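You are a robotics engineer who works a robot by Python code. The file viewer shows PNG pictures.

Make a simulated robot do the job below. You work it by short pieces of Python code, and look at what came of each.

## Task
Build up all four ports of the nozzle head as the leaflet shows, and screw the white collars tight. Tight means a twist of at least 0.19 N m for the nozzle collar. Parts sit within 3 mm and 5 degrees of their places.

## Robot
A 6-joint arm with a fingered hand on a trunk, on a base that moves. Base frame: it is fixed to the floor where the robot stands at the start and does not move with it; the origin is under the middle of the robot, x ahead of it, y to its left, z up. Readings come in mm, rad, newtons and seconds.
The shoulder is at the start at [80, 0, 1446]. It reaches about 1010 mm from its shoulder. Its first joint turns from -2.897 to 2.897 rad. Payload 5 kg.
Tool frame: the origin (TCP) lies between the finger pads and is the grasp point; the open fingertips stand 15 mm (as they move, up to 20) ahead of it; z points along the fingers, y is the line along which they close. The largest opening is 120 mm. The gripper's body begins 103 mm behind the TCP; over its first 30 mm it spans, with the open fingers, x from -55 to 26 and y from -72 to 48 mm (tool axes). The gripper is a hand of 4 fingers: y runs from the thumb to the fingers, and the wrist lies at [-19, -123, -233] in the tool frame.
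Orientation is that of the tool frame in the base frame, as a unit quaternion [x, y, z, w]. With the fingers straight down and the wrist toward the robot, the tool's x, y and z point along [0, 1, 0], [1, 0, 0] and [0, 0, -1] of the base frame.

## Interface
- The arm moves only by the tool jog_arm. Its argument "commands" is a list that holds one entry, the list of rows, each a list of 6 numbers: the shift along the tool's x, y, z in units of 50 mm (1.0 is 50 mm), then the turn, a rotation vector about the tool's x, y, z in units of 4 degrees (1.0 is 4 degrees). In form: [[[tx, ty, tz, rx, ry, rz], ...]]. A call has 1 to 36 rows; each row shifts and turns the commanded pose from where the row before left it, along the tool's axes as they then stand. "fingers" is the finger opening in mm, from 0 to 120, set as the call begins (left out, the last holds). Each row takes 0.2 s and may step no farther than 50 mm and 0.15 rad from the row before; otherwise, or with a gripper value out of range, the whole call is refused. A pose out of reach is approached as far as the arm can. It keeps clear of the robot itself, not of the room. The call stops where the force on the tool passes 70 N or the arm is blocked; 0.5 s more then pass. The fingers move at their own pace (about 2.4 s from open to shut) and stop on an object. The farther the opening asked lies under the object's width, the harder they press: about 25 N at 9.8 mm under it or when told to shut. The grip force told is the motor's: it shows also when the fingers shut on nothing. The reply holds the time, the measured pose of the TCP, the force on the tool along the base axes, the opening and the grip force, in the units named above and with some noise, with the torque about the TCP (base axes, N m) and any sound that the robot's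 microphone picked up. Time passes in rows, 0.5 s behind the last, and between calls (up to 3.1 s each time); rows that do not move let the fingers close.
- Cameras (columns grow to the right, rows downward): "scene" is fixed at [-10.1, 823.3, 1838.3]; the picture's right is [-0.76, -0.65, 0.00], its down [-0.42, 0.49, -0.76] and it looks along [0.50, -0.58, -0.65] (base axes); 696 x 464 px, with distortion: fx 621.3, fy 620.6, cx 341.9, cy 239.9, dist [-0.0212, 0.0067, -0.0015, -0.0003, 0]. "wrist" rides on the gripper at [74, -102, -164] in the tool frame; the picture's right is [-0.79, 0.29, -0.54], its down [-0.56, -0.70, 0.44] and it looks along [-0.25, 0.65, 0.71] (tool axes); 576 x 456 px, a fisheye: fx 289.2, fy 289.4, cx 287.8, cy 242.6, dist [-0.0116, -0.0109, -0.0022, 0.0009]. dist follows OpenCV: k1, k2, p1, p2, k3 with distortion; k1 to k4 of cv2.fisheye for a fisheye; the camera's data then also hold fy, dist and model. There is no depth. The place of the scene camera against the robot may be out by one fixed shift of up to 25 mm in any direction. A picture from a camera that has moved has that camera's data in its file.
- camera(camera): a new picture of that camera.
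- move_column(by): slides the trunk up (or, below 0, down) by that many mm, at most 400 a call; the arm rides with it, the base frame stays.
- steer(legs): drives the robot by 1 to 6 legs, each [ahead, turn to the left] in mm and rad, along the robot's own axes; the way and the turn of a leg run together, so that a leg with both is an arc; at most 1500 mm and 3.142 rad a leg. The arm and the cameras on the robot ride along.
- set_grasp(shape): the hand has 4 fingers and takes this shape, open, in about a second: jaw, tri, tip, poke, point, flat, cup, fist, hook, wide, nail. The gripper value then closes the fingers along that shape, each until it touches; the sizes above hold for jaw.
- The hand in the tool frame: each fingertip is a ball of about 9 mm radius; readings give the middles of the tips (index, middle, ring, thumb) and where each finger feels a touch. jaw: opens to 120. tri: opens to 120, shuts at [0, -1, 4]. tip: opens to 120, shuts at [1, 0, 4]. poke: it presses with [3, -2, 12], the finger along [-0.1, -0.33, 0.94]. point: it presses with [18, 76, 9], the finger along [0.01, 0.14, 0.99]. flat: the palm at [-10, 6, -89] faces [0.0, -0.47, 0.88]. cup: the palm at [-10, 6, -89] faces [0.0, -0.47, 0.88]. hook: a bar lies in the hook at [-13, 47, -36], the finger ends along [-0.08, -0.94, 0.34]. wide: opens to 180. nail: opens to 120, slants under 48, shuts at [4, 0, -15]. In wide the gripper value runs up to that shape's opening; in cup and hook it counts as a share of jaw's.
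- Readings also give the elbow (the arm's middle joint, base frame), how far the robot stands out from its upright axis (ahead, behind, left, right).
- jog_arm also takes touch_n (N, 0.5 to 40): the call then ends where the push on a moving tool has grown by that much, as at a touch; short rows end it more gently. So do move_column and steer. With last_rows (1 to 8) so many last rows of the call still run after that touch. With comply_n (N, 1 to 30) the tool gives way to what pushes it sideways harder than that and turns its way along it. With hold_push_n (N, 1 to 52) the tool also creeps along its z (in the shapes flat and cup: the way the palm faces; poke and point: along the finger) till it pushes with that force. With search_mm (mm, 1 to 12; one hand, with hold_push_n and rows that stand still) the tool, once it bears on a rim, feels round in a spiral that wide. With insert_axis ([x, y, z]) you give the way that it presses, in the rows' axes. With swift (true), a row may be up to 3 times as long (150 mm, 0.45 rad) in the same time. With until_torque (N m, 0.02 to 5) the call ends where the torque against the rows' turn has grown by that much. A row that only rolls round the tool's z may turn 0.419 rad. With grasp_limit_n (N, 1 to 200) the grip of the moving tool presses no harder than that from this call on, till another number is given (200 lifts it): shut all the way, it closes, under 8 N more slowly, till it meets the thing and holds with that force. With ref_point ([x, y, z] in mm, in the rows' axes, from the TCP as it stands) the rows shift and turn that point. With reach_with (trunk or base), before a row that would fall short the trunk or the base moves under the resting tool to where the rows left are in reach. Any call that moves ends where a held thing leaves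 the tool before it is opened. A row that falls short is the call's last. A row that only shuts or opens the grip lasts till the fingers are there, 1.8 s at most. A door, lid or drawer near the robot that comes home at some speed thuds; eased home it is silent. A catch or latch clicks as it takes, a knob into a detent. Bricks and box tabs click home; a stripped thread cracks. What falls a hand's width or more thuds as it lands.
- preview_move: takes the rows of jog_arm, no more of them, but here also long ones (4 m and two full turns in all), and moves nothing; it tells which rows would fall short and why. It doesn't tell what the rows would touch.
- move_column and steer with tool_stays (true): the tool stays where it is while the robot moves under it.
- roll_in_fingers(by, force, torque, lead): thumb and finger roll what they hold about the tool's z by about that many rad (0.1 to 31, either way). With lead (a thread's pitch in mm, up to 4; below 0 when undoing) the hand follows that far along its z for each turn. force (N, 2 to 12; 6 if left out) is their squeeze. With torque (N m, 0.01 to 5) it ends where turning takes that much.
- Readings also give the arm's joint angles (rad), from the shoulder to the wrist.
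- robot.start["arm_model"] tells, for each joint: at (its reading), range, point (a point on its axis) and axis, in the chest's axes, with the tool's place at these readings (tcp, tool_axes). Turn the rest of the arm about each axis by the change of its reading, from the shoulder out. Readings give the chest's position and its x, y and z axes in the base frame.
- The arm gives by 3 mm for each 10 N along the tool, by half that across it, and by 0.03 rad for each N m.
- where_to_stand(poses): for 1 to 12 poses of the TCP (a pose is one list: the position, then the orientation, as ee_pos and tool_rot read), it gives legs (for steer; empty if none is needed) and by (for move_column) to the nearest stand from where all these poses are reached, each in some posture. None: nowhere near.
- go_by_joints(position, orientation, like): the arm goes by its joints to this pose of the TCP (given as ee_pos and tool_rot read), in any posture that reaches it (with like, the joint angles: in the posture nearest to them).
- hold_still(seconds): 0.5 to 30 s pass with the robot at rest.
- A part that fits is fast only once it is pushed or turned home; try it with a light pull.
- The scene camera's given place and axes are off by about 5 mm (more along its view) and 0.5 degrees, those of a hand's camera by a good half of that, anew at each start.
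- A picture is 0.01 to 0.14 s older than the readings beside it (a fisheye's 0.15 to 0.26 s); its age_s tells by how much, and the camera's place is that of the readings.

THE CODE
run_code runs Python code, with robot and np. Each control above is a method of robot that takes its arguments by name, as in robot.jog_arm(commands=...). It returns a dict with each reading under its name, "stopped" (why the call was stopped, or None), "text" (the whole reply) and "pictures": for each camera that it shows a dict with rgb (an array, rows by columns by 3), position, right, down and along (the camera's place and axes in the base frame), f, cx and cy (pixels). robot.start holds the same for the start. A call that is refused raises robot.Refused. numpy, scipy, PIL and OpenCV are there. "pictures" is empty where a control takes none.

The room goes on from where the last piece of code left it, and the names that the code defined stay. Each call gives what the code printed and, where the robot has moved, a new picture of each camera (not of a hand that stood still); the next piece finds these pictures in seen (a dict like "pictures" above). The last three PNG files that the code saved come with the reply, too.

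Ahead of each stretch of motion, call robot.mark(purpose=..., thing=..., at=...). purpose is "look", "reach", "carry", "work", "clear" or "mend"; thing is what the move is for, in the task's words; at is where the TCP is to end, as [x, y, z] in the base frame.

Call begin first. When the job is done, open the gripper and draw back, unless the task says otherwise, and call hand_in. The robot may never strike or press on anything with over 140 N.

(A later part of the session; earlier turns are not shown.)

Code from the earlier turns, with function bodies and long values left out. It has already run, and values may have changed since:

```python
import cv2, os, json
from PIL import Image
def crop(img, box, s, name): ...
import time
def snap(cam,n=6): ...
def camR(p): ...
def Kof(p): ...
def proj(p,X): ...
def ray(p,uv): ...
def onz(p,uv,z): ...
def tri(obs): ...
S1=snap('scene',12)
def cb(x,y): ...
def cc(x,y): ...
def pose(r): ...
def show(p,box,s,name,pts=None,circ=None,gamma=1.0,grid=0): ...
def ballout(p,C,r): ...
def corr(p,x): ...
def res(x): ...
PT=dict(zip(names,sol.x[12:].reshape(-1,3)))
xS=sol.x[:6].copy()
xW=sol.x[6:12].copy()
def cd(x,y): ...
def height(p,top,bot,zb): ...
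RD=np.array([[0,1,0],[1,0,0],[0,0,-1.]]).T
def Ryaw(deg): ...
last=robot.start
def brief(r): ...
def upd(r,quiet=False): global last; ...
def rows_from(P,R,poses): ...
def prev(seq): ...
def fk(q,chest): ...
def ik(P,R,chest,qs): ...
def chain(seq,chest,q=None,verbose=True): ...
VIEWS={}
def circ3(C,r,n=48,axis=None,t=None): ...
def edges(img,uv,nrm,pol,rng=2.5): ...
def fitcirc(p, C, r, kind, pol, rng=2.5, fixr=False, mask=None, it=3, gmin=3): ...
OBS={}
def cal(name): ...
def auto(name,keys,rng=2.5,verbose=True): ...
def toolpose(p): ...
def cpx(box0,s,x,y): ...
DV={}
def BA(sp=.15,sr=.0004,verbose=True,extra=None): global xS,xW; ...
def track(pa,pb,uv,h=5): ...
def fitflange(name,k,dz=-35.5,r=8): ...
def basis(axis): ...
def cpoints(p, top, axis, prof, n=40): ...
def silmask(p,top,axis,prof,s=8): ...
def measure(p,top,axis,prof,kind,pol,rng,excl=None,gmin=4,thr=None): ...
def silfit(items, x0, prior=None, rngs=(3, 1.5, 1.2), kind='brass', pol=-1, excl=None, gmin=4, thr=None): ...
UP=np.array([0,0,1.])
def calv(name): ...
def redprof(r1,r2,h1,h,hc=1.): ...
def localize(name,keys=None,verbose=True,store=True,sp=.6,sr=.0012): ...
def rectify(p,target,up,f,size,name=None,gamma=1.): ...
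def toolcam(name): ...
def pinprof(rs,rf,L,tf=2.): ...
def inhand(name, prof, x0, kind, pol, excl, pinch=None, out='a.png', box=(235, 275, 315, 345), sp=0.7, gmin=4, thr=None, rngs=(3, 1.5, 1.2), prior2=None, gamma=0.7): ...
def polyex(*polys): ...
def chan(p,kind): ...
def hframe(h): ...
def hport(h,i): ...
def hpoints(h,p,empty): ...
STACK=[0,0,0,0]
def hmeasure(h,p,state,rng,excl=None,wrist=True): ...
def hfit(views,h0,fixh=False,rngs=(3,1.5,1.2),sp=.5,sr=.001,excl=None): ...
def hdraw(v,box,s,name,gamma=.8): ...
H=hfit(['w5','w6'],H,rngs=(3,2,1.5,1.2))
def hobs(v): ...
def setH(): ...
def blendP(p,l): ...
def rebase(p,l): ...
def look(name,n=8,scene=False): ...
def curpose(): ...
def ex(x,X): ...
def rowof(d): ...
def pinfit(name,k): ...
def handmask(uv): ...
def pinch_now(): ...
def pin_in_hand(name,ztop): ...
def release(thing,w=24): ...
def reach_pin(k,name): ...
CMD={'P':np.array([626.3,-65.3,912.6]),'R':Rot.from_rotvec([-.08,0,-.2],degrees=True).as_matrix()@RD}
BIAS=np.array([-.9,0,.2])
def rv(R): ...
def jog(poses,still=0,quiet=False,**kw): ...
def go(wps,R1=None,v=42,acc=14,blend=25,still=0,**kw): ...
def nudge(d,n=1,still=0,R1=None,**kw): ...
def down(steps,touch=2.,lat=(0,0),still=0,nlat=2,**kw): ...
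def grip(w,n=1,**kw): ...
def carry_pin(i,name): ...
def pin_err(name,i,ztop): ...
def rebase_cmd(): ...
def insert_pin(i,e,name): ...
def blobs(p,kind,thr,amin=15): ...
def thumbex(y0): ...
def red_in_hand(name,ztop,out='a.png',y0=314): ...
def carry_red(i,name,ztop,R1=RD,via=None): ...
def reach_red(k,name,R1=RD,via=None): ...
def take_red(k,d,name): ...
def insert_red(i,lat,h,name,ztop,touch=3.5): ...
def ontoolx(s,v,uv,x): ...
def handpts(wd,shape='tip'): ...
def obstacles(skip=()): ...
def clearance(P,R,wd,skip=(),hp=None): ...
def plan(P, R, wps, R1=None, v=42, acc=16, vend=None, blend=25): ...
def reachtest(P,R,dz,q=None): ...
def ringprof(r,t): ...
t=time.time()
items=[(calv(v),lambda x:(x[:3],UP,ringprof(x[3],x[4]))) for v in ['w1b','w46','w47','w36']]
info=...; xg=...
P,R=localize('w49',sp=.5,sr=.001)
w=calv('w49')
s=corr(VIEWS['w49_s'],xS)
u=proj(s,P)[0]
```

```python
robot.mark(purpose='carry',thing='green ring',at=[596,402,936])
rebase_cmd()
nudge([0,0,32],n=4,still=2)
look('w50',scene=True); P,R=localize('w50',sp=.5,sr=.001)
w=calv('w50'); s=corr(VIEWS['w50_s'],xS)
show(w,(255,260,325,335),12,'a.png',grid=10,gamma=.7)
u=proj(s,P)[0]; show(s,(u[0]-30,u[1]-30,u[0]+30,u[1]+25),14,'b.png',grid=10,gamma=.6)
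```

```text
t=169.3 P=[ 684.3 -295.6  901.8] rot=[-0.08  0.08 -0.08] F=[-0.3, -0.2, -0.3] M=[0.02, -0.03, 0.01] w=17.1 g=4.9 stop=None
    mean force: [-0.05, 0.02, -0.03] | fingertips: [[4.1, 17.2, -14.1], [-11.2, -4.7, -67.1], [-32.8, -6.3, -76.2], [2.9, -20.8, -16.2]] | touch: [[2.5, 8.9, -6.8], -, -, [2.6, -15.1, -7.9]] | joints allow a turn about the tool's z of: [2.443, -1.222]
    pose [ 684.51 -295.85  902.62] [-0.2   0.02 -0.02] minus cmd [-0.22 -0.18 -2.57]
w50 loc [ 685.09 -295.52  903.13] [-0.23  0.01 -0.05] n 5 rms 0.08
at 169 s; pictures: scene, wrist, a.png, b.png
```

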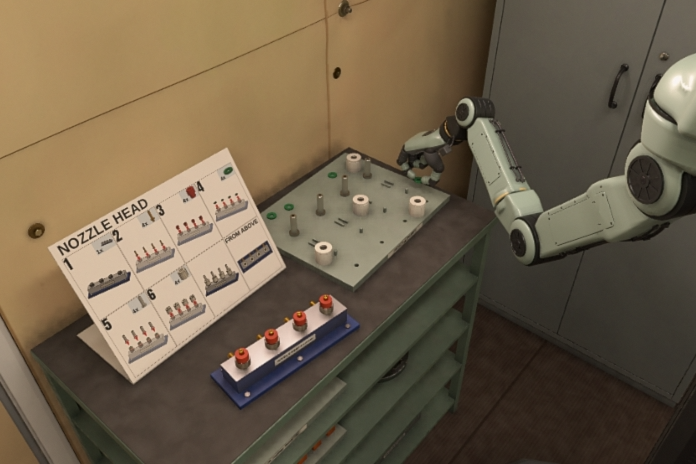

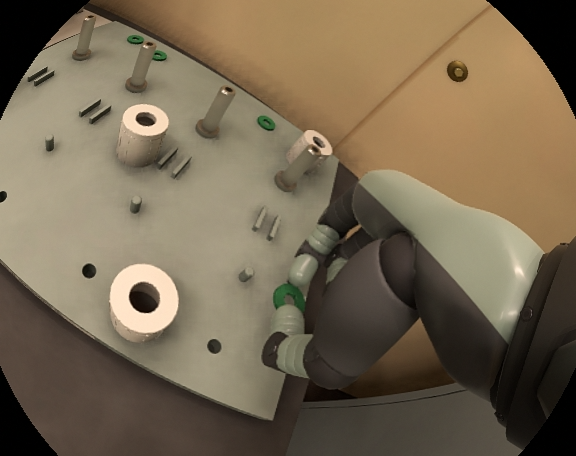

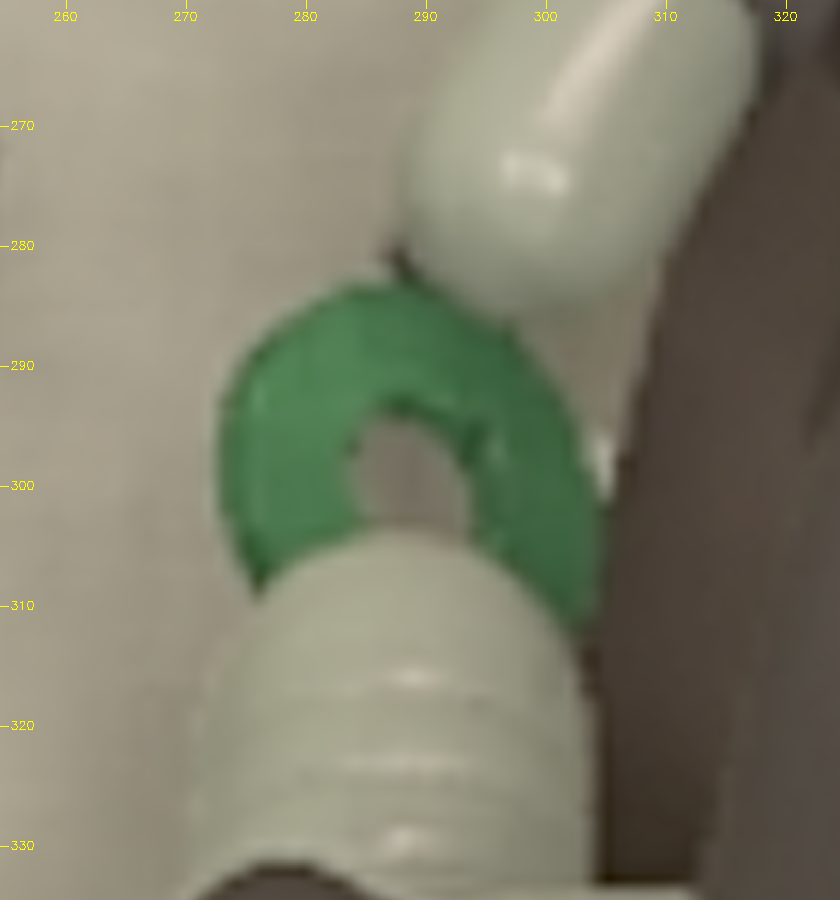

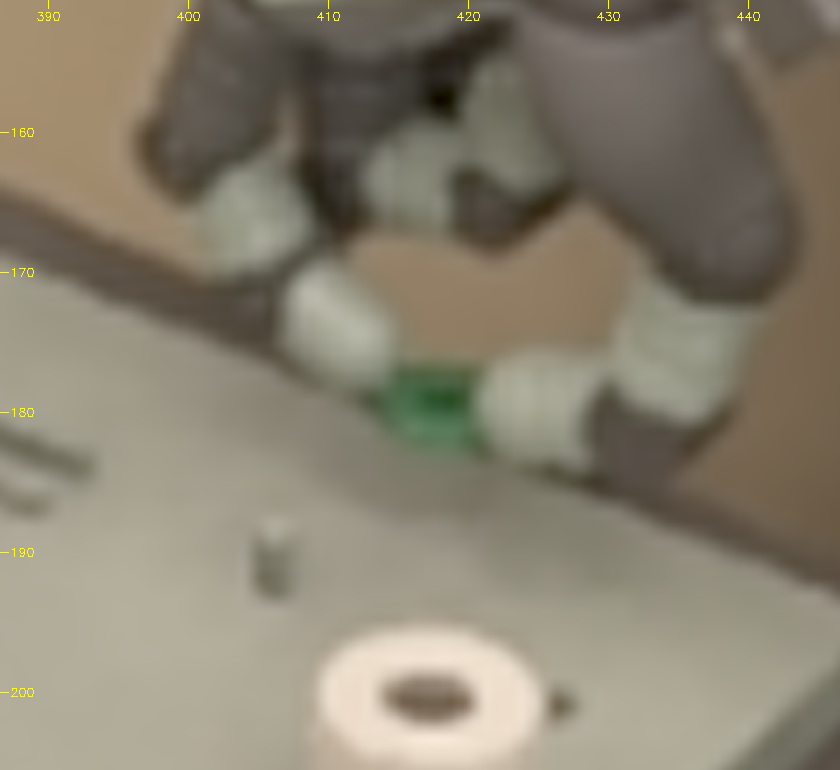

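```python
RING=ringprof(12.19,2.3)
exring=polyex([(268,316),(275,306),(284,301.5),(296,302),(304,309),(330,300),(330,370),(258,370)],[(286,275),(287,285),(296,290),(302,289),(325,270),(320,250)])
def ring_in_hand(name,ztop,out='a.png'):
    c=toolcam(name); pc=pinch_now()
    x0=np.array([2.8,-2.5,ztop,0,0])
    x,bot,d,im=inhand(name,RING,x0,'green',-1,exring,pinch=None,thr=8,out=None,box=(255,265,325,335),rngs=(3,1.5,1.2),prior2=lambda x:[(x[2]-ztop)/.3],gmin=2)
    f=fitcirc(c,(x[:3]+bot)/2,4.7,'green',1,rng=1.5,mask=lambda t,E:E[:,1]<302)
    print('pinch',pc,'hole',f and (f['C'],round(f['r'],2),round(f['rms'],2)))
    if out: Image.fromarray(im).save(out)
    return (x[:3]+bot)/2,d
def carry_ring(i,name,cen,ztop,R1=RD,first=None,via=None):
    tg=hport(H,i)+[0,-.6,21.5+6+1.2]-R1@cen; robot.mark(purpose='carry',thing='green ring',at=[float(v) for v in tg-[0,0,13]])
    rebase_cmd(); P=CMD['P']+BIAS
    pre=[]
    if first: pre=[(CMD['P']+[0,0,8*(j+1)],CMD['R']) for j in range(3)]
    P0_=pre[-1][0] if pre else CMD['P']
    wps=np.array([np.r_[P[:2],968]]+(via or [])+[tg+[0,0,21],tg])-BIAS
    jog(pre+plan(P0_,CMD['R'],wps,R1,42,13,blend=26),still=3)
    look(name,scene=True); hfit([name],H,fixh=True,sp=.35)
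    cen,d=ring_in_hand(name,ztop); P,R=toolpose(corr(VIEWS[name],DV[name])); e=P+R@cen-hport(H,i)-[0,0,21.5+1.2]
    print('ring bottom - stem top',e,'lean in base',np.degrees((R@d)[:2]))
    s=corr(VIEWS[name+'_s'],xS); u=proj(s,hport(H,i))[0]
    show(s,(u[0]-30,u[1]-45,u[0]+30,u[1]+15),14,'c.png',grid=10,gamma=.7,circ=[proj(s,circ3(P+R@cen,12.2))])
    return e,cen
STACK[:]=[21.5]*4
def handmask(uv):
    poly=np.array([(257,375),(259,320),(270,285),(279,265),(292,243),(330,195),(355,165),(576,160),(576,456),(520,456),(440,385),(405,330),(350,388),(300,388)] if last['shape']=='nail' else
       [(258,345),(259,320),(273,285),(279,265),(292,243),(355,165),(576,160),(576,456),(520,456),(440,385),(398,318),(345,370),(300,366)],np.float32)
    return np.array([cv2.pointPolygonTest(poly,(float(a),float(b)),True)>-3 for a,b in np.atleast_2d(uv)])
cen,d=ring_in_hand('w50',-9.7,out='b.png')
e,cen=carry_ring(3,'w51',cen,-9.7)
```

```text
w50 top [ 3.06 -2.6  -9.7 ] bottom [ 3.   -2.56 -7.4 ] lean deg [-1.39  0.97] rms 0.14 n 22
pinch [  3.02  -2.45 -11.25] hole (array([ 3.55, -2.19, -8.55]), np.float64(4.03), np.float64(0.24))
t=174.4 P=[599.1 403.2 949.5] rot=[0.32 0.16 0.16] F=[0.2, 0.4, -0.3] M=[0.01, -0.02, 0.0] w=17.2 g=5.1 stop=None
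    mean force: [-0.11, -0.03, -0.27] | fingertips: [[3.7, 16.1, -15.0], [-11.1, -2.7, -67.7], [-32.8, -6.3, -76.2], [2.9, -20.8, -16.2]] | touch: [[1.8, 9.9, -6.9], -, -, [3.1, -15.2, -6.9]] | joints allow a turn about the tool's z of: [0.873, -2.618]
    pose [598.6  403.61 949.8 ] [0.23 0.18 0.05] minus cmd [0.18 3.06 2.82]
w51 pose [598.97 403.32 949.82] [0.21 0.16 0.11] d [0.31 0.02 0.27] n 128 med 0.11
w51 top [ 2.76 -3.02 -9.7 ] bottom [ 2.74 -2.83 -7.41] lean deg [-0.35  4.77] rms 0.08 n 21
pinch [  2.88  -2.5  -11.25] hole (array([ 3.14, -2.12, -8.55]), np.float64(4.05), np.float64(0.14))
ring bottom - stem top [1.13 1.86 8.66] lean in base [ 4.59 -0.14]
at 174 s; pictures: scene, wrist, b.png, a.png, c.png
```

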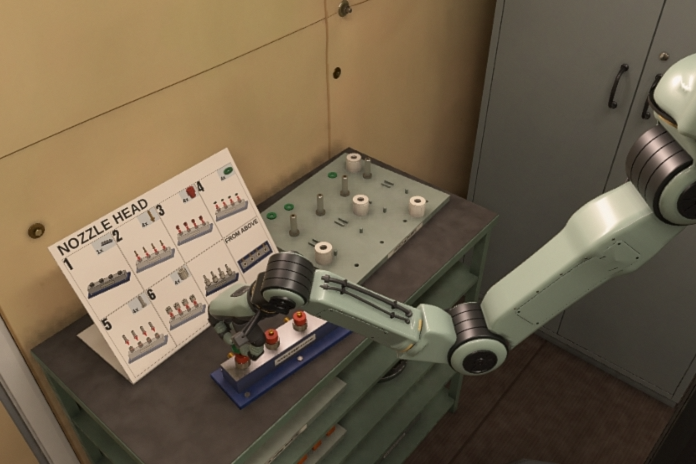

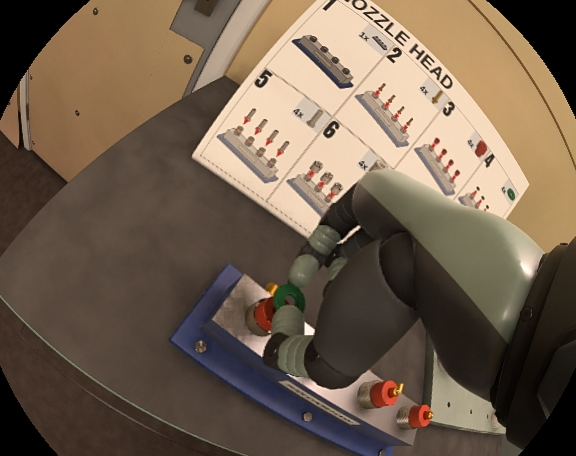

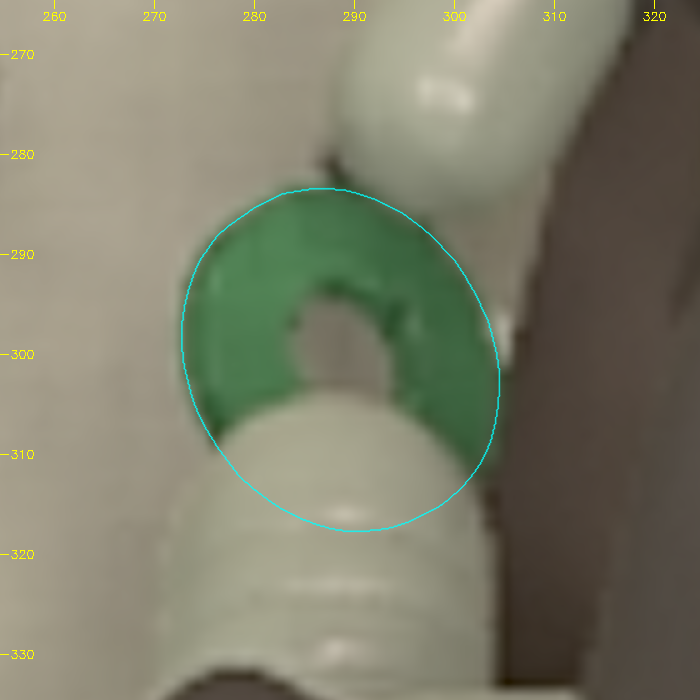

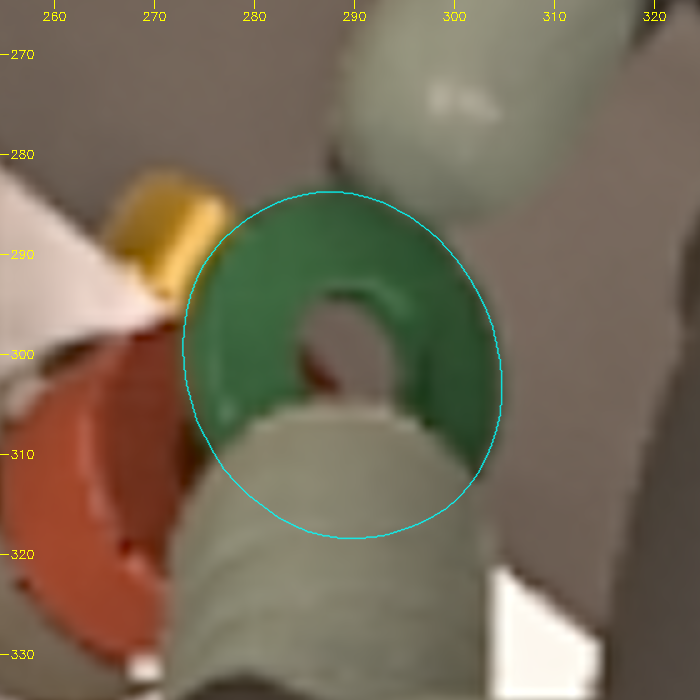

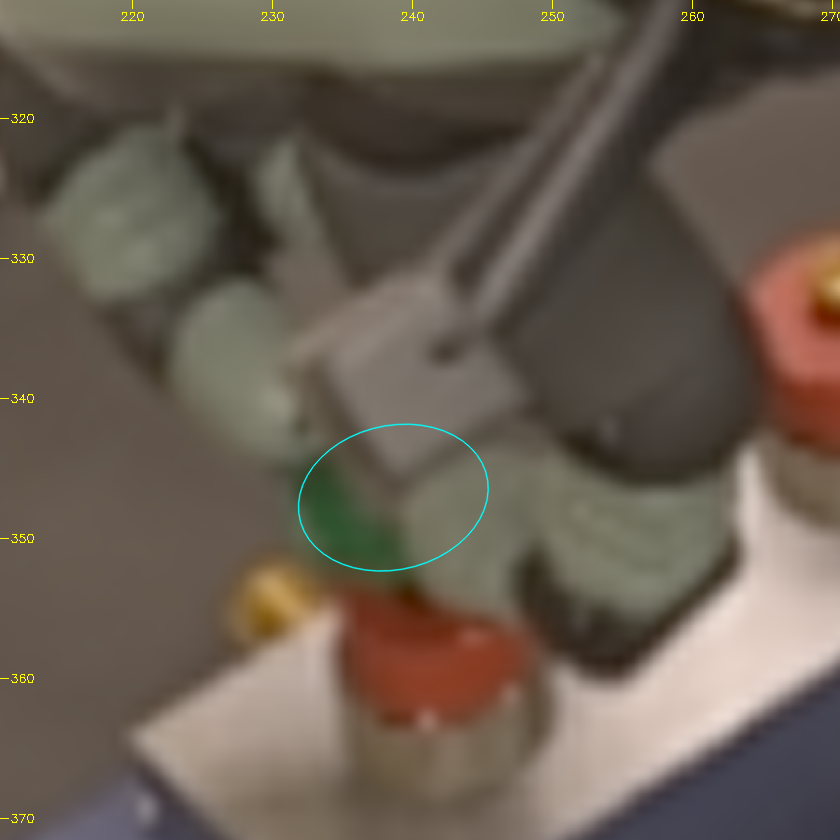

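```python
def ring_check(name,i,ztop):
    look(name); hfit([name],H,fixh=True,sp=.35)
    cen,d=ring_in_hand(name,ztop); P,R=toolpose(corr(VIEWS[name],DV[name])); e=P+R@cen-hport(H,i)-[0,0,21.5+1.2]
    print('ring bottom - stem top',e); return e
rebase_cmd(); down([2.2,2.2,1.6],touch=None,lat=(-1.,-2.2),still=3)
e=ring_check('w52',3,-9.7)
```

```text
t=175.8 P=[599.3 400.8 944.6] rot=[ 0.16  0.   -0.24] F=[0.3, -0.2, 0.5] M=[0.04, -0.04, -0.01] w=17.2 g=4.8 stop=None
    mean force: [-0.03, -0.07, -0.1] | fingertips: [[3.7, 16.1, -15.0], [-11.1, -2.7, -67.7], [-32.8, -6.3, -76.2], [2.9, -20.8, -16.2]] | touch: [[2.3, 10.2, -6.5], -, -, [2.1, -14.9, -7.3]] | joints allow a turn about the tool's z of: [0.873, -2.618]
    pose [598.89 400.86 945.48] [-0.08 -0.05 -0.2 ] minus cmd [ 0.85 -0.55  1.78]
w52 pose [598.58 401.42 944.71] [ 0.06 -0.05 -0.28] d [-0.62  0.24  0.21] n 122 med 0.13
w52 top [ 2.82 -3.03 -9.7 ] bottom [ 2.82 -2.86 -7.41] lean deg [-0.02  4.11] rms 0.08 n 21
pinch [  2.75  -2.35 -11.25] hole (array([ 3.16, -2.07, -8.55]), np.float64(3.88), np.float64(0.17))
ring bottom - stem top [0.71 0.08 3.53]
at 176 s; pictures: scene, wrist, a.png
```

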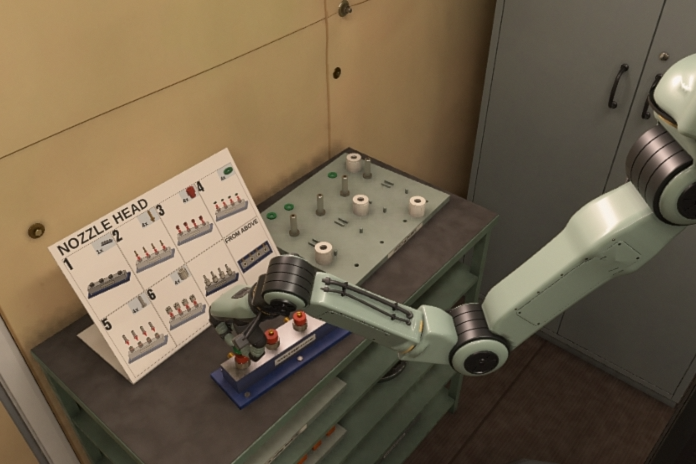

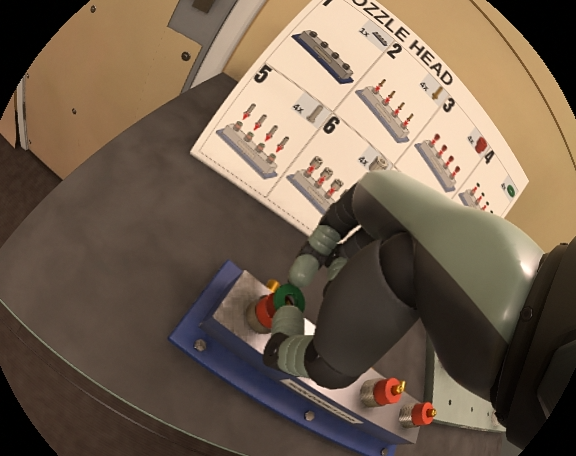

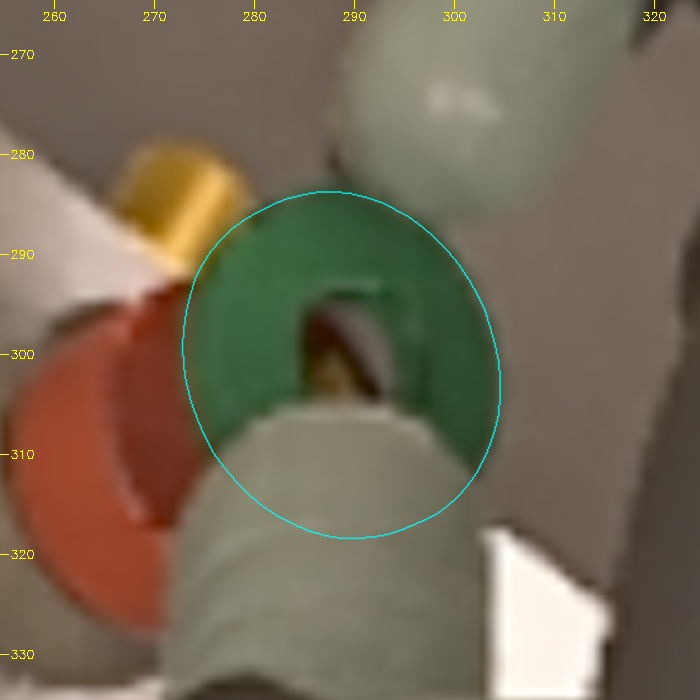

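```python
rebase_cmd(); down([1.0]*6+[1.3]*7,touch=1.5,lat=(-.7,0))
e=ring_check('w53',3,-9.7)
```

```text
t=177.1 P=[598.1 399.5 940.9] rot=[ 0.16  0.   -0.24] F=[0.0, 0.0, 0.4] M=[0.01, 0.0, 0.0] w=17.3 g=5.0 stop=stopped in row 4: the force on the tool changed by as much as was asked; the commanded pose now lies on the row's line, as far along as the tool got
    fingertips: [[3.7, 16.1, -15.0], [-11.1, -2.7, -67.7], [-32.8, -6.3, -76.2], [2.9, -20.8, -16.2]] | touch: [[1.6, 10.3, -7.6], -, -, [2.8, -14.5, -6.8]] | joints allow a turn about the tool's z of: [0.873, -2.618] | stopped in row 4: the force on the tool changed by as much as was asked; the commanded pose now lies on the row's line, as far along as the tool got
    pose [597.73 401.07 941.73] [ 0.15 -0.1  -0.23] minus cmd [-0.91  0.22  0.2 ]
w53 pose [598.16 401.37 942.04] [ 0.13 -0.11 -0.18] d [ 0.   -0.5  -0.04] n 120 med 0.10
w53 top [ 2.78 -2.9  -9.7 ] bottom [ 2.82 -2.75 -7.4 ] lean deg [0.83 3.81] rms 0.10 n 21
pinch [  2.75  -2.22 -11.4 ] hole (array([ 3.31, -2.26, -8.55]), np.float64(3.58), np.float64(0.33))
ring bottom - stem top [ 0.4  -0.01  0.86]
at 177 s; pictures: scene, wrist, a.png
```

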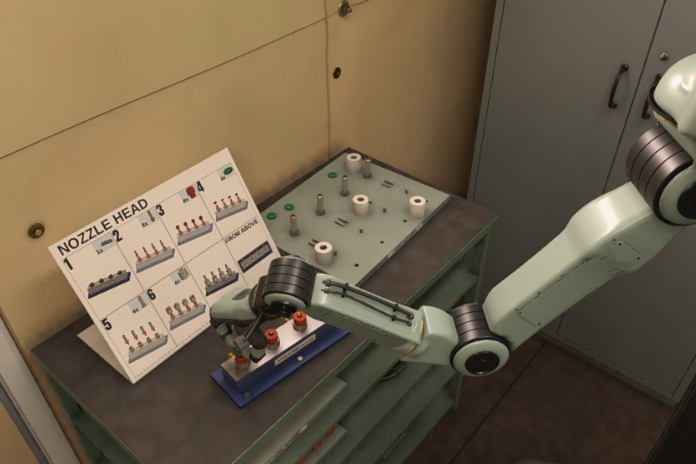

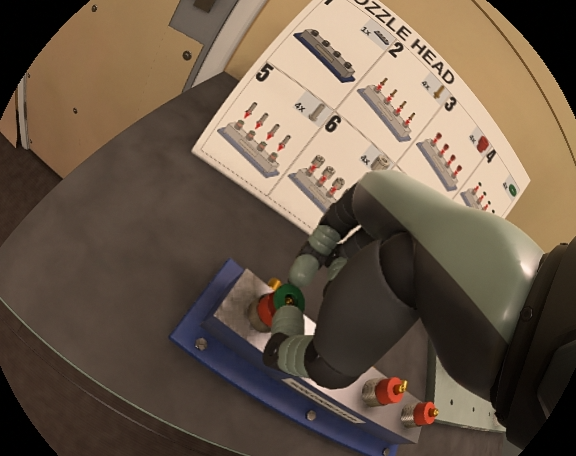

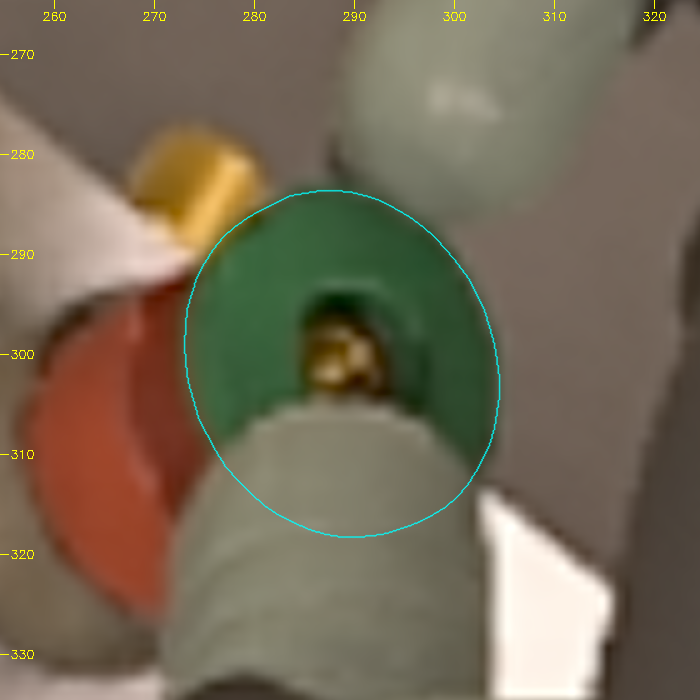

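```python
rebase_cmd(); down([.2,.5]+[1.0]*4+[1.3]*5,touch=2.5,lat=(-1.0,.5))
e=ring_check('w54',3,-9.0)
```

```text
t=179.7 P=[598.1 399.9 934.7] rot=[ 0.16  0.   -0.24] F=[-1.0, 0.2, 0.3] M=[-0.02, 0.05, -0.02] w=17.7 g=5.2 stop=stopped in row 10: the force on the tool changed by as much as was asked; the commanded pose now lies on the row's line, as far along as the tool got
    fingertips: [[3.7, 16.1, -15.0], [-11.1, -2.7, -67.7], [-32.8, -6.3, -76.2], [2.9, -20.8, -16.2]] | touch: [[2.5, 10.4, -8.0], -, -, [2.7, -14.0, -7.4]] | joints allow a turn about the tool's z of: [1.047, -2.618] | stopped in row 10: the force on the tool changed by as much as was asked; the commanded pose now lies on the row's line, as far along as the tool got
    pose [597.44 400.22 935.69] [ 0.16 -0.07 -0.22] minus cmd [ 0.26 -1.36  0.2 ]
w54 pose [597.48 400.55 935.81] [ 0.14 -0.07 -0.18] d [-0.2  -0.22 -0.15] n 114 med 0.12
w54 top [ 2.39 -1.89 -9.  ] bottom [ 2.29 -1.8  -6.71] lean deg [-2.51  2.16] rms 0.19 n 22
pinch [  2.95  -2.07 -11.65] hole (array([ 0.62, -0.65, -7.86]), np.float64(5.88), np.float64(0.27))
ring bottom - stem top [ 0.7  -1.3  -6.06]
at 180 s; pictures: scene, wrist, a.png
```

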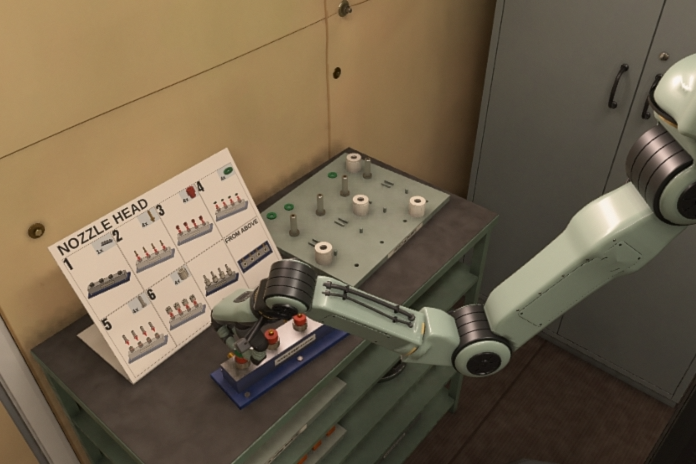

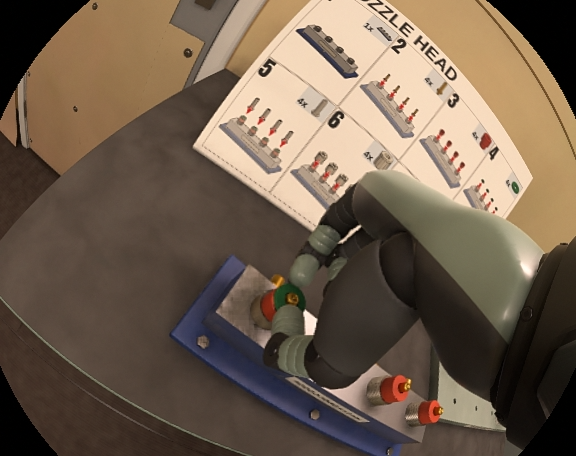

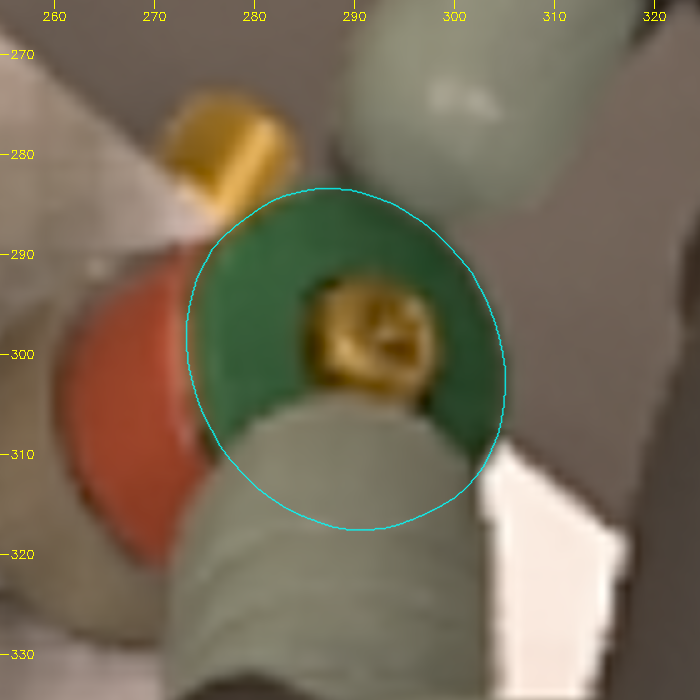

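```python
def topview(p,xr,yr,z,s=3):
    xs=np.arange(xr[1],xr[0],-1/s); ys=np.arange(yr[1],yr[0],-1/s); Y,X=np.meshgrid(ys,xs)
    uv=proj(p,np.c_[X.ravel(),Y.ravel(),np.full(X.size,z)]).reshape(X.shape+(2,)).astype(np.float32)
    im=np.clip(cv2.remap(p['f32'],uv[...,0],uv[...,1],cv2.INTER_CUBIC),0,255).astype(np.uint8).copy()
    for x in range(int(np.ceil(xr[0]/20)*20),xr[1],20): cv2.line(im,(0,int((xr[1]-x)*s)),(10,int((xr[1]-x)*s)),(255,255,0)); cv2.putText(im,str(x),(12,int((xr[1]-x)*s)+4),0,.4,(255,255,0))
    for y in range(int(np.ceil(yr[0]/20)*20),yr[1],20): cv2.line(im,(int((yr[1]-y)*s),0),(int((yr[1]-y)*s),10),(255,255,0)); cv2.putText(im,str(y),(int((yr[1]-y)*s)-12,22),0,.4,(255,255,0))
    return im
a=topview(calv('w40'),(780,1000),(-340,110),880); b=topview(calv('w26'),(780,1000),(-340,110),880)
Image.fromarray(np.vstack([a,b])).save('a.png')
```

```text
at 180 s; pictures: a.png
```

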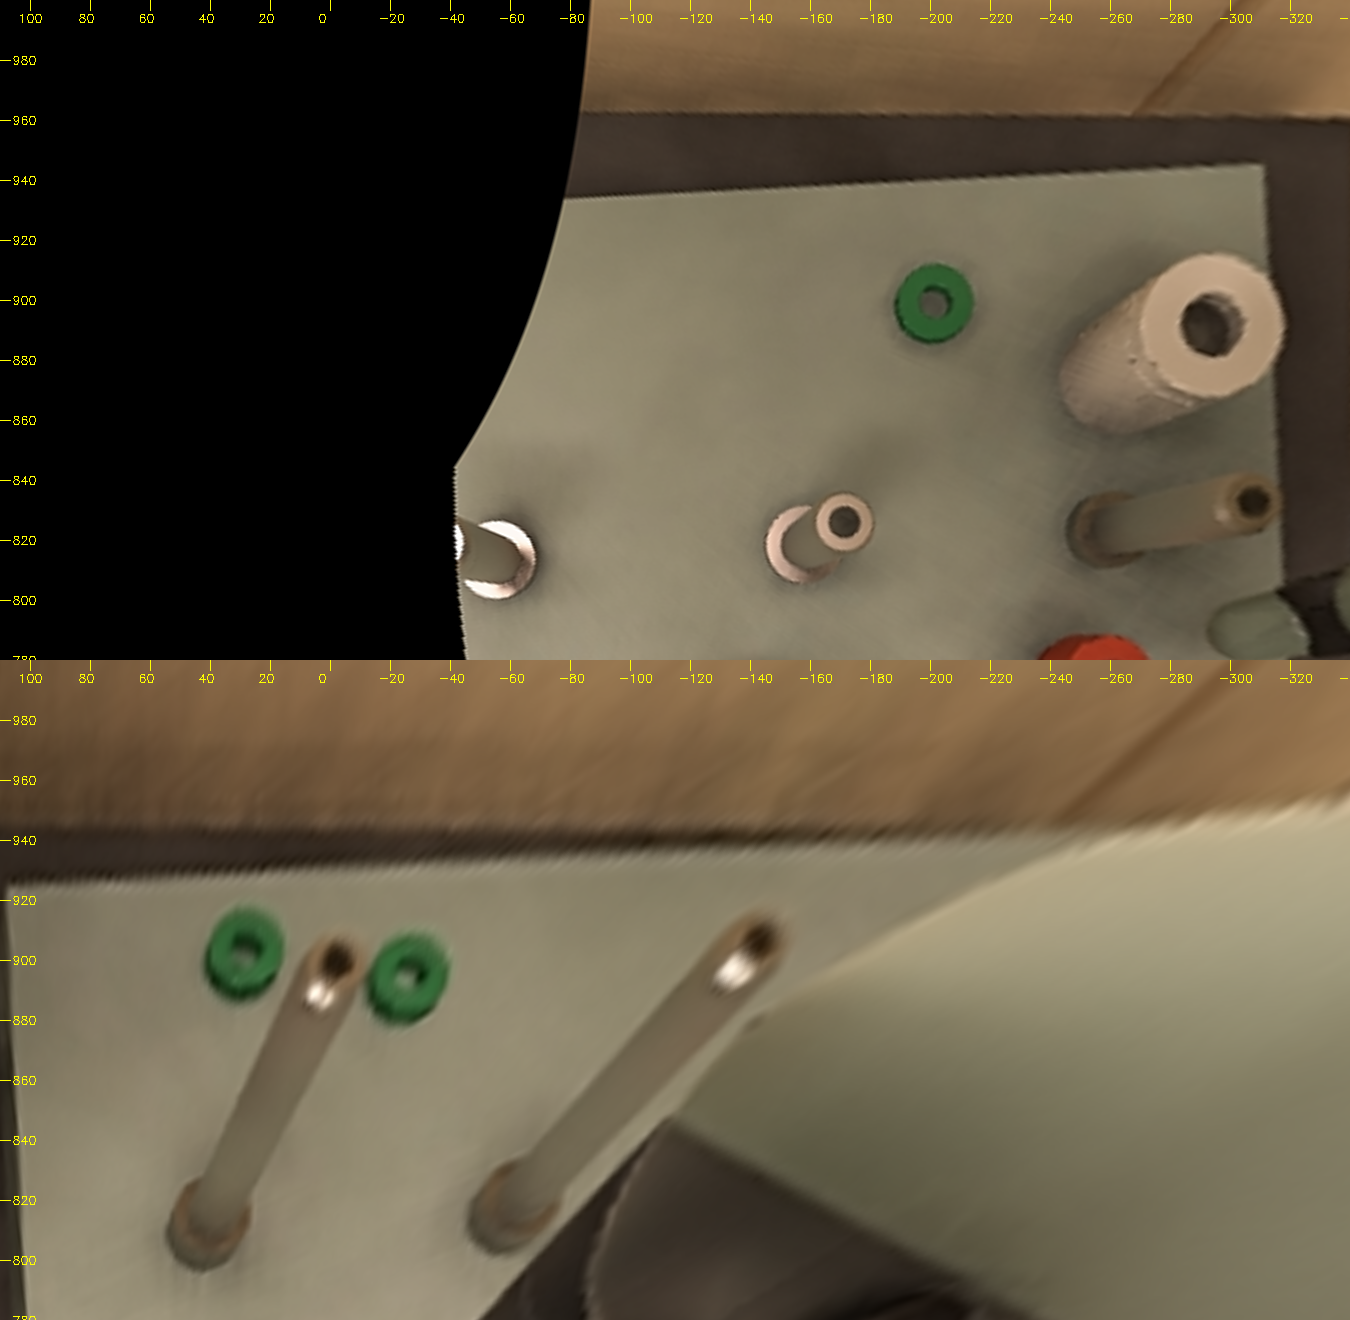

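```python
S=corr(S1,xS)
print('top right',tri([(S,(227,147.5)),(calv('w5'),(400.5,70.5)),(calv('w6'),(451,91))]))
print('bottom right',tri([(S,(286,267)),(calv('w5'),(267,233.5)),(calv('w9'),(215,182.5))]))
print('bottom left',tri([(S,(133,383.8)),(calv('w5'),(61.5,89.5)),(calv('w6'),(99,86))]))
print('back right',tri([(calv('w9'),(270,119)),(calv('w14'),(229,73)),(calv('w1b'),(117,68))]))
print('bolt1',tri([(S,(336.5,73)),(calv('w1b'),(381.5,102.5)),(calv('w2'),(448,91)),(calv('w14'),(516,163))]))
print('bolt2',tri([(calv('w1b'),(460.5,56.5)),(calv('w2'),(526,51)),(calv('w0'),(327,35))]))
P,R=toolpose(corr(VIEWS['w47'],DV['w47'])); print('nail joints',ontoolx(corr(VIEWS['w47_s'],xS),'w47',[(399,163.5),(403.5,173)],4),ontoolx(corr(VIEWS['w47_s'],xS),'w47',[(435.5,186),(438,171)],3))
```

```text
top right (array([ 900.03,  131.99, 1126.89]), [array([ 0.13, -0.05]), array([ 0.29, -0.1 ]), array([-0.42, -0.05])])
bottom right (array([752.39, 130.23, 865.97]), [array([-0.26, -0.19]), array([0.12, 0.62]), array([-0.37, -0.16])])
bottom left (array([751.06, 550.17, 864.5 ]), [array([-0.21, -0.41]), array([0.02, 0.21]), array([-0.43,  0.18])])
back right (array([945.26, 131.49, 864.49]), [array([ 0.15, -0.74]), array([0.02, 1.29]), array([-0.16, -0.4 ])])
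bolt1 (array([ 999.54, -343.99, 1092.19]), [array([ 0.26, -0.46]), array([-0.27, -0.34]), array([-0.27,  0.09]), array([-0.26,  0.19])])
bolt2 (array([ 999.67, -375.74, 1256.22]), [array([-0.07, -0.31]), array([0.07, 0.25]), array([-0.  ,  0.06])])
nail joints [[  4.    61.1  -43.55]
 [  4.    45.17 -20.67]] [[  3.   -53.55 -23.66]
 [  3.   -56.02 -70.52]]
at 180 s; pictures: none, as the robot has not moved
```

```python
def nailpts(wd):
    a=wd/2+9.5
    ch=[[((3,a-1,-15),9),((4,a+19,-21),10),((5,a*.5+48,-44),11),((8,42,-83),12)],
        [((-12,42,-83),12),((-12,36,-43),11),((-12,7,-33),10),((-12,-4,-55),9)],
        [((-34,40,-86),12),((-33,33,-52),11),((-33,3,-43),10),((-33,-8,-66),9)],
        [((3,-a-1,-16),10),((3,-a-27,-24),12),((3,-a*.5-43,-70),14),((3,-27,-103),16)]]
    X=[];r=[]
    for c in ch:
        for (p,ra),(q,rb) in zip(c[:-1],c[1:]):
            for t in np.linspace(0,1,8): X.append(np.array(p)*(1-t)+np.array(q)*t); r.append(ra*(1-t)+rb*t)
    return np.array(X),np.array(r)
NP=np.array([3.1,-1.4,0])
for k,yaws in [('ring1',[0,12]),('ring2',[-10,0,10]),('ring3',[-10,0,10,20])]:
    for yaw in yaws:
        R1=Ryaw(yaw); tg=np.r_[PT[k][:2],873]-R1@NP; print(k,yaw,clearance(tg,R1,35,hp=nailpts),[('%.1f'%reachtest(tg,R1,dz)[1],round(reachtest(tg,R1,dz)[0][3],2)) for dz in(-100,-150,-180)])
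def ring_find(name,k):
    c=calv(name); x,info=silfit([(c,lambda x:([x[0],x[1],883.6],UP,RING))],PT[k][:2],kind='green',excl=polyex([(266,325),(272,315),(284,309.5),(296,311),(304,320),(330,300),(330,370),(258,370)]),rngs=(3,1.5,1.2))
    print(k,'fit',x,'map',PT[k][:2],'rms %.2f n %d'%(info['rms'],info['n'])); return np.r_[x,882.4],info['rms']<.35 and info['n']>18 and np.linalg.norm(x-PT[k][:2])<2.5
def reach_ring(k,name,R1,via,hz=892):
    tg=np.r_[PT[k][:2],873]-R1@NP; robot.mark(purpose='reach',thing='green ring',at=[float(v) for v in tg])
    rebase_cmd(); P=CMD['P']+BIAS
    go([np.r_[P[:2],968]]+via+[np.r_[tg[:2],962],np.r_[tg[:2],hz]],R1,still=3,blend=30,acc=13)
    look(name,scene=True); P,R=localize(name,sp=.35,sr=.001); X,ok=ring_find(name,k); print('ring in tool',R.T@(X-P))
    show(corr(VIEWS[name+'_s'],xS),(215,280,365,390),7,'b.png',grid=10,gamma=.8)
    show(calv(name),(240,250,340,360),8,'a.png',pts=proj(calv(name),X),grid=10,gamma=.8)
    return X,X-R@NP-P,ok
release('green ring',w=34)
look('w55'); hfit(['w55'],H,fixh=True,sp=.35); c=calv('w55')
show(c,(250,260,330,340),10,'c.png',grid=10,gamma=.7,circ=[proj(c,circ3(hport(H,3)+[0,0,16.5],12.2)),proj(c,circ3(hport(H,3)+[0,0,21.5],4))])
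X,d,ok=reach_ring('ring1','w56',Ryaw(10),[(680,35,968)]); print(d,ok)
```

```text
ring1 0 ('noz1', np.float64(17.7)) [('0.0', np.float64(0.62)), ('0.0', np.float64(0.78)), ('0.0', np.float64(0.85))]
ring1 12 ('noz1', np.float64(24.0)) [('0.0', np.float64(0.51)), ('0.0', np.float64(0.71)), ('0.0', np.float64(0.78))]
ring2 -10 ('noz2f', np.float64(28.0)) [('0.0', np.float64(0.73)), ('0.0', np.float64(0.86)), ('0.0', np.float64(0.92))]
ring2 0 ('noz2', np.float64(20.2)) [('0.0', np.float64(0.69)), ('0.0', np.float64(0.84)), ('0.0', np.float64(0.9))]
ring2 10 ('noz2', np.float64(13.2)) [('0.0', np.float64(0.61)), ('0.0', np.float64(0.77)), ('0.0', np.float64(0.84))]
ring3 -10 ('colD', np.float64(4.2)) [('7.4', np.float64(0.21)), ('0.0', np.float64(0.45)), ('0.0', np.float64(0.58))]
ring3 0 ('colD', np.float64(7.9)) [('13.9', np.float64(0.21)), ('2.0', np.float64(0.21)), ('0.0', np.float64(0.43))]
ring3 10 ('colD', np.float64(12.6)) [('23.2', np.float64(0.21)), ('11.4', np.float64(0.21)), ('5.8', np.float64(0.21))]
ring3 20 ('colD', np.float64(17.9)) [('34.7', np.float64(0.21)), ('23.2', np.float64(0.21)), ('17.6', np.float64(0.21))]
t=181.1 P=[598.2 400.  934.4] rot=[ 0.16  0.   -0.24] F=[-0.1, -0.9, -0.3] M=[0.02, -0.01, -0.01] w=33.7 g=0.1 stop=None
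    mean force: [-0.01, 0.03, 0.07] | fingertips: [[2.9, 26.2, -14.8], [-10.5, -4.3, -56.2], [-32.8, -9.5, -66.2], [1.7, -27.2, -16.0]] | joints allow a turn about the tool's z of: [1.047, -2.618]
    pose [597.62 400.33 935.63] [ 0.15 -0.08 -0.22] minus cmd [ 0.43 -1.24  0.14]
w55 pose [597.52 400.55 935.52] [ 0.15 -0.07 -0.19] d [-0.22  0.01 -0.04] n 113 med 0.11
t=185.8 P=[899.3  26.6 890.7] rot=[-0.16  0.32 10.23] F=[0.1, -0.7, -0.3] M=[-0.01, 0.01, -0.05] w=34.1 g=0.1 stop=None
    mean force: [-0.03, 0.17, -0.13] | fingertips: [[2.9, 26.2, -14.8], [-10.5, -4.3, -56.2], [-32.8, -9.5, -66.2], [1.7, -27.2, -16.0]] | joints allow a turn about the tool's z of: [0.698, -0.175]
    pose [899.21  26.99 891.31] [-0.23  0.33 10.13] minus cmd [-1.3  -0.34 -0.49]
w56 loc [899.21  26.99 891.31] [-0.23  0.33 10.13] n 0 rms 0.00
ring1 fit [896.95  29.89] map [897.68  30.14] rms 0.23 n 30
ring in tool [ 3.29 -1.66  8.91]
[-0.34  0.1  -8.91] True
at 186 s; pictures: scene, wrist, c.png, b.png, a.png
```

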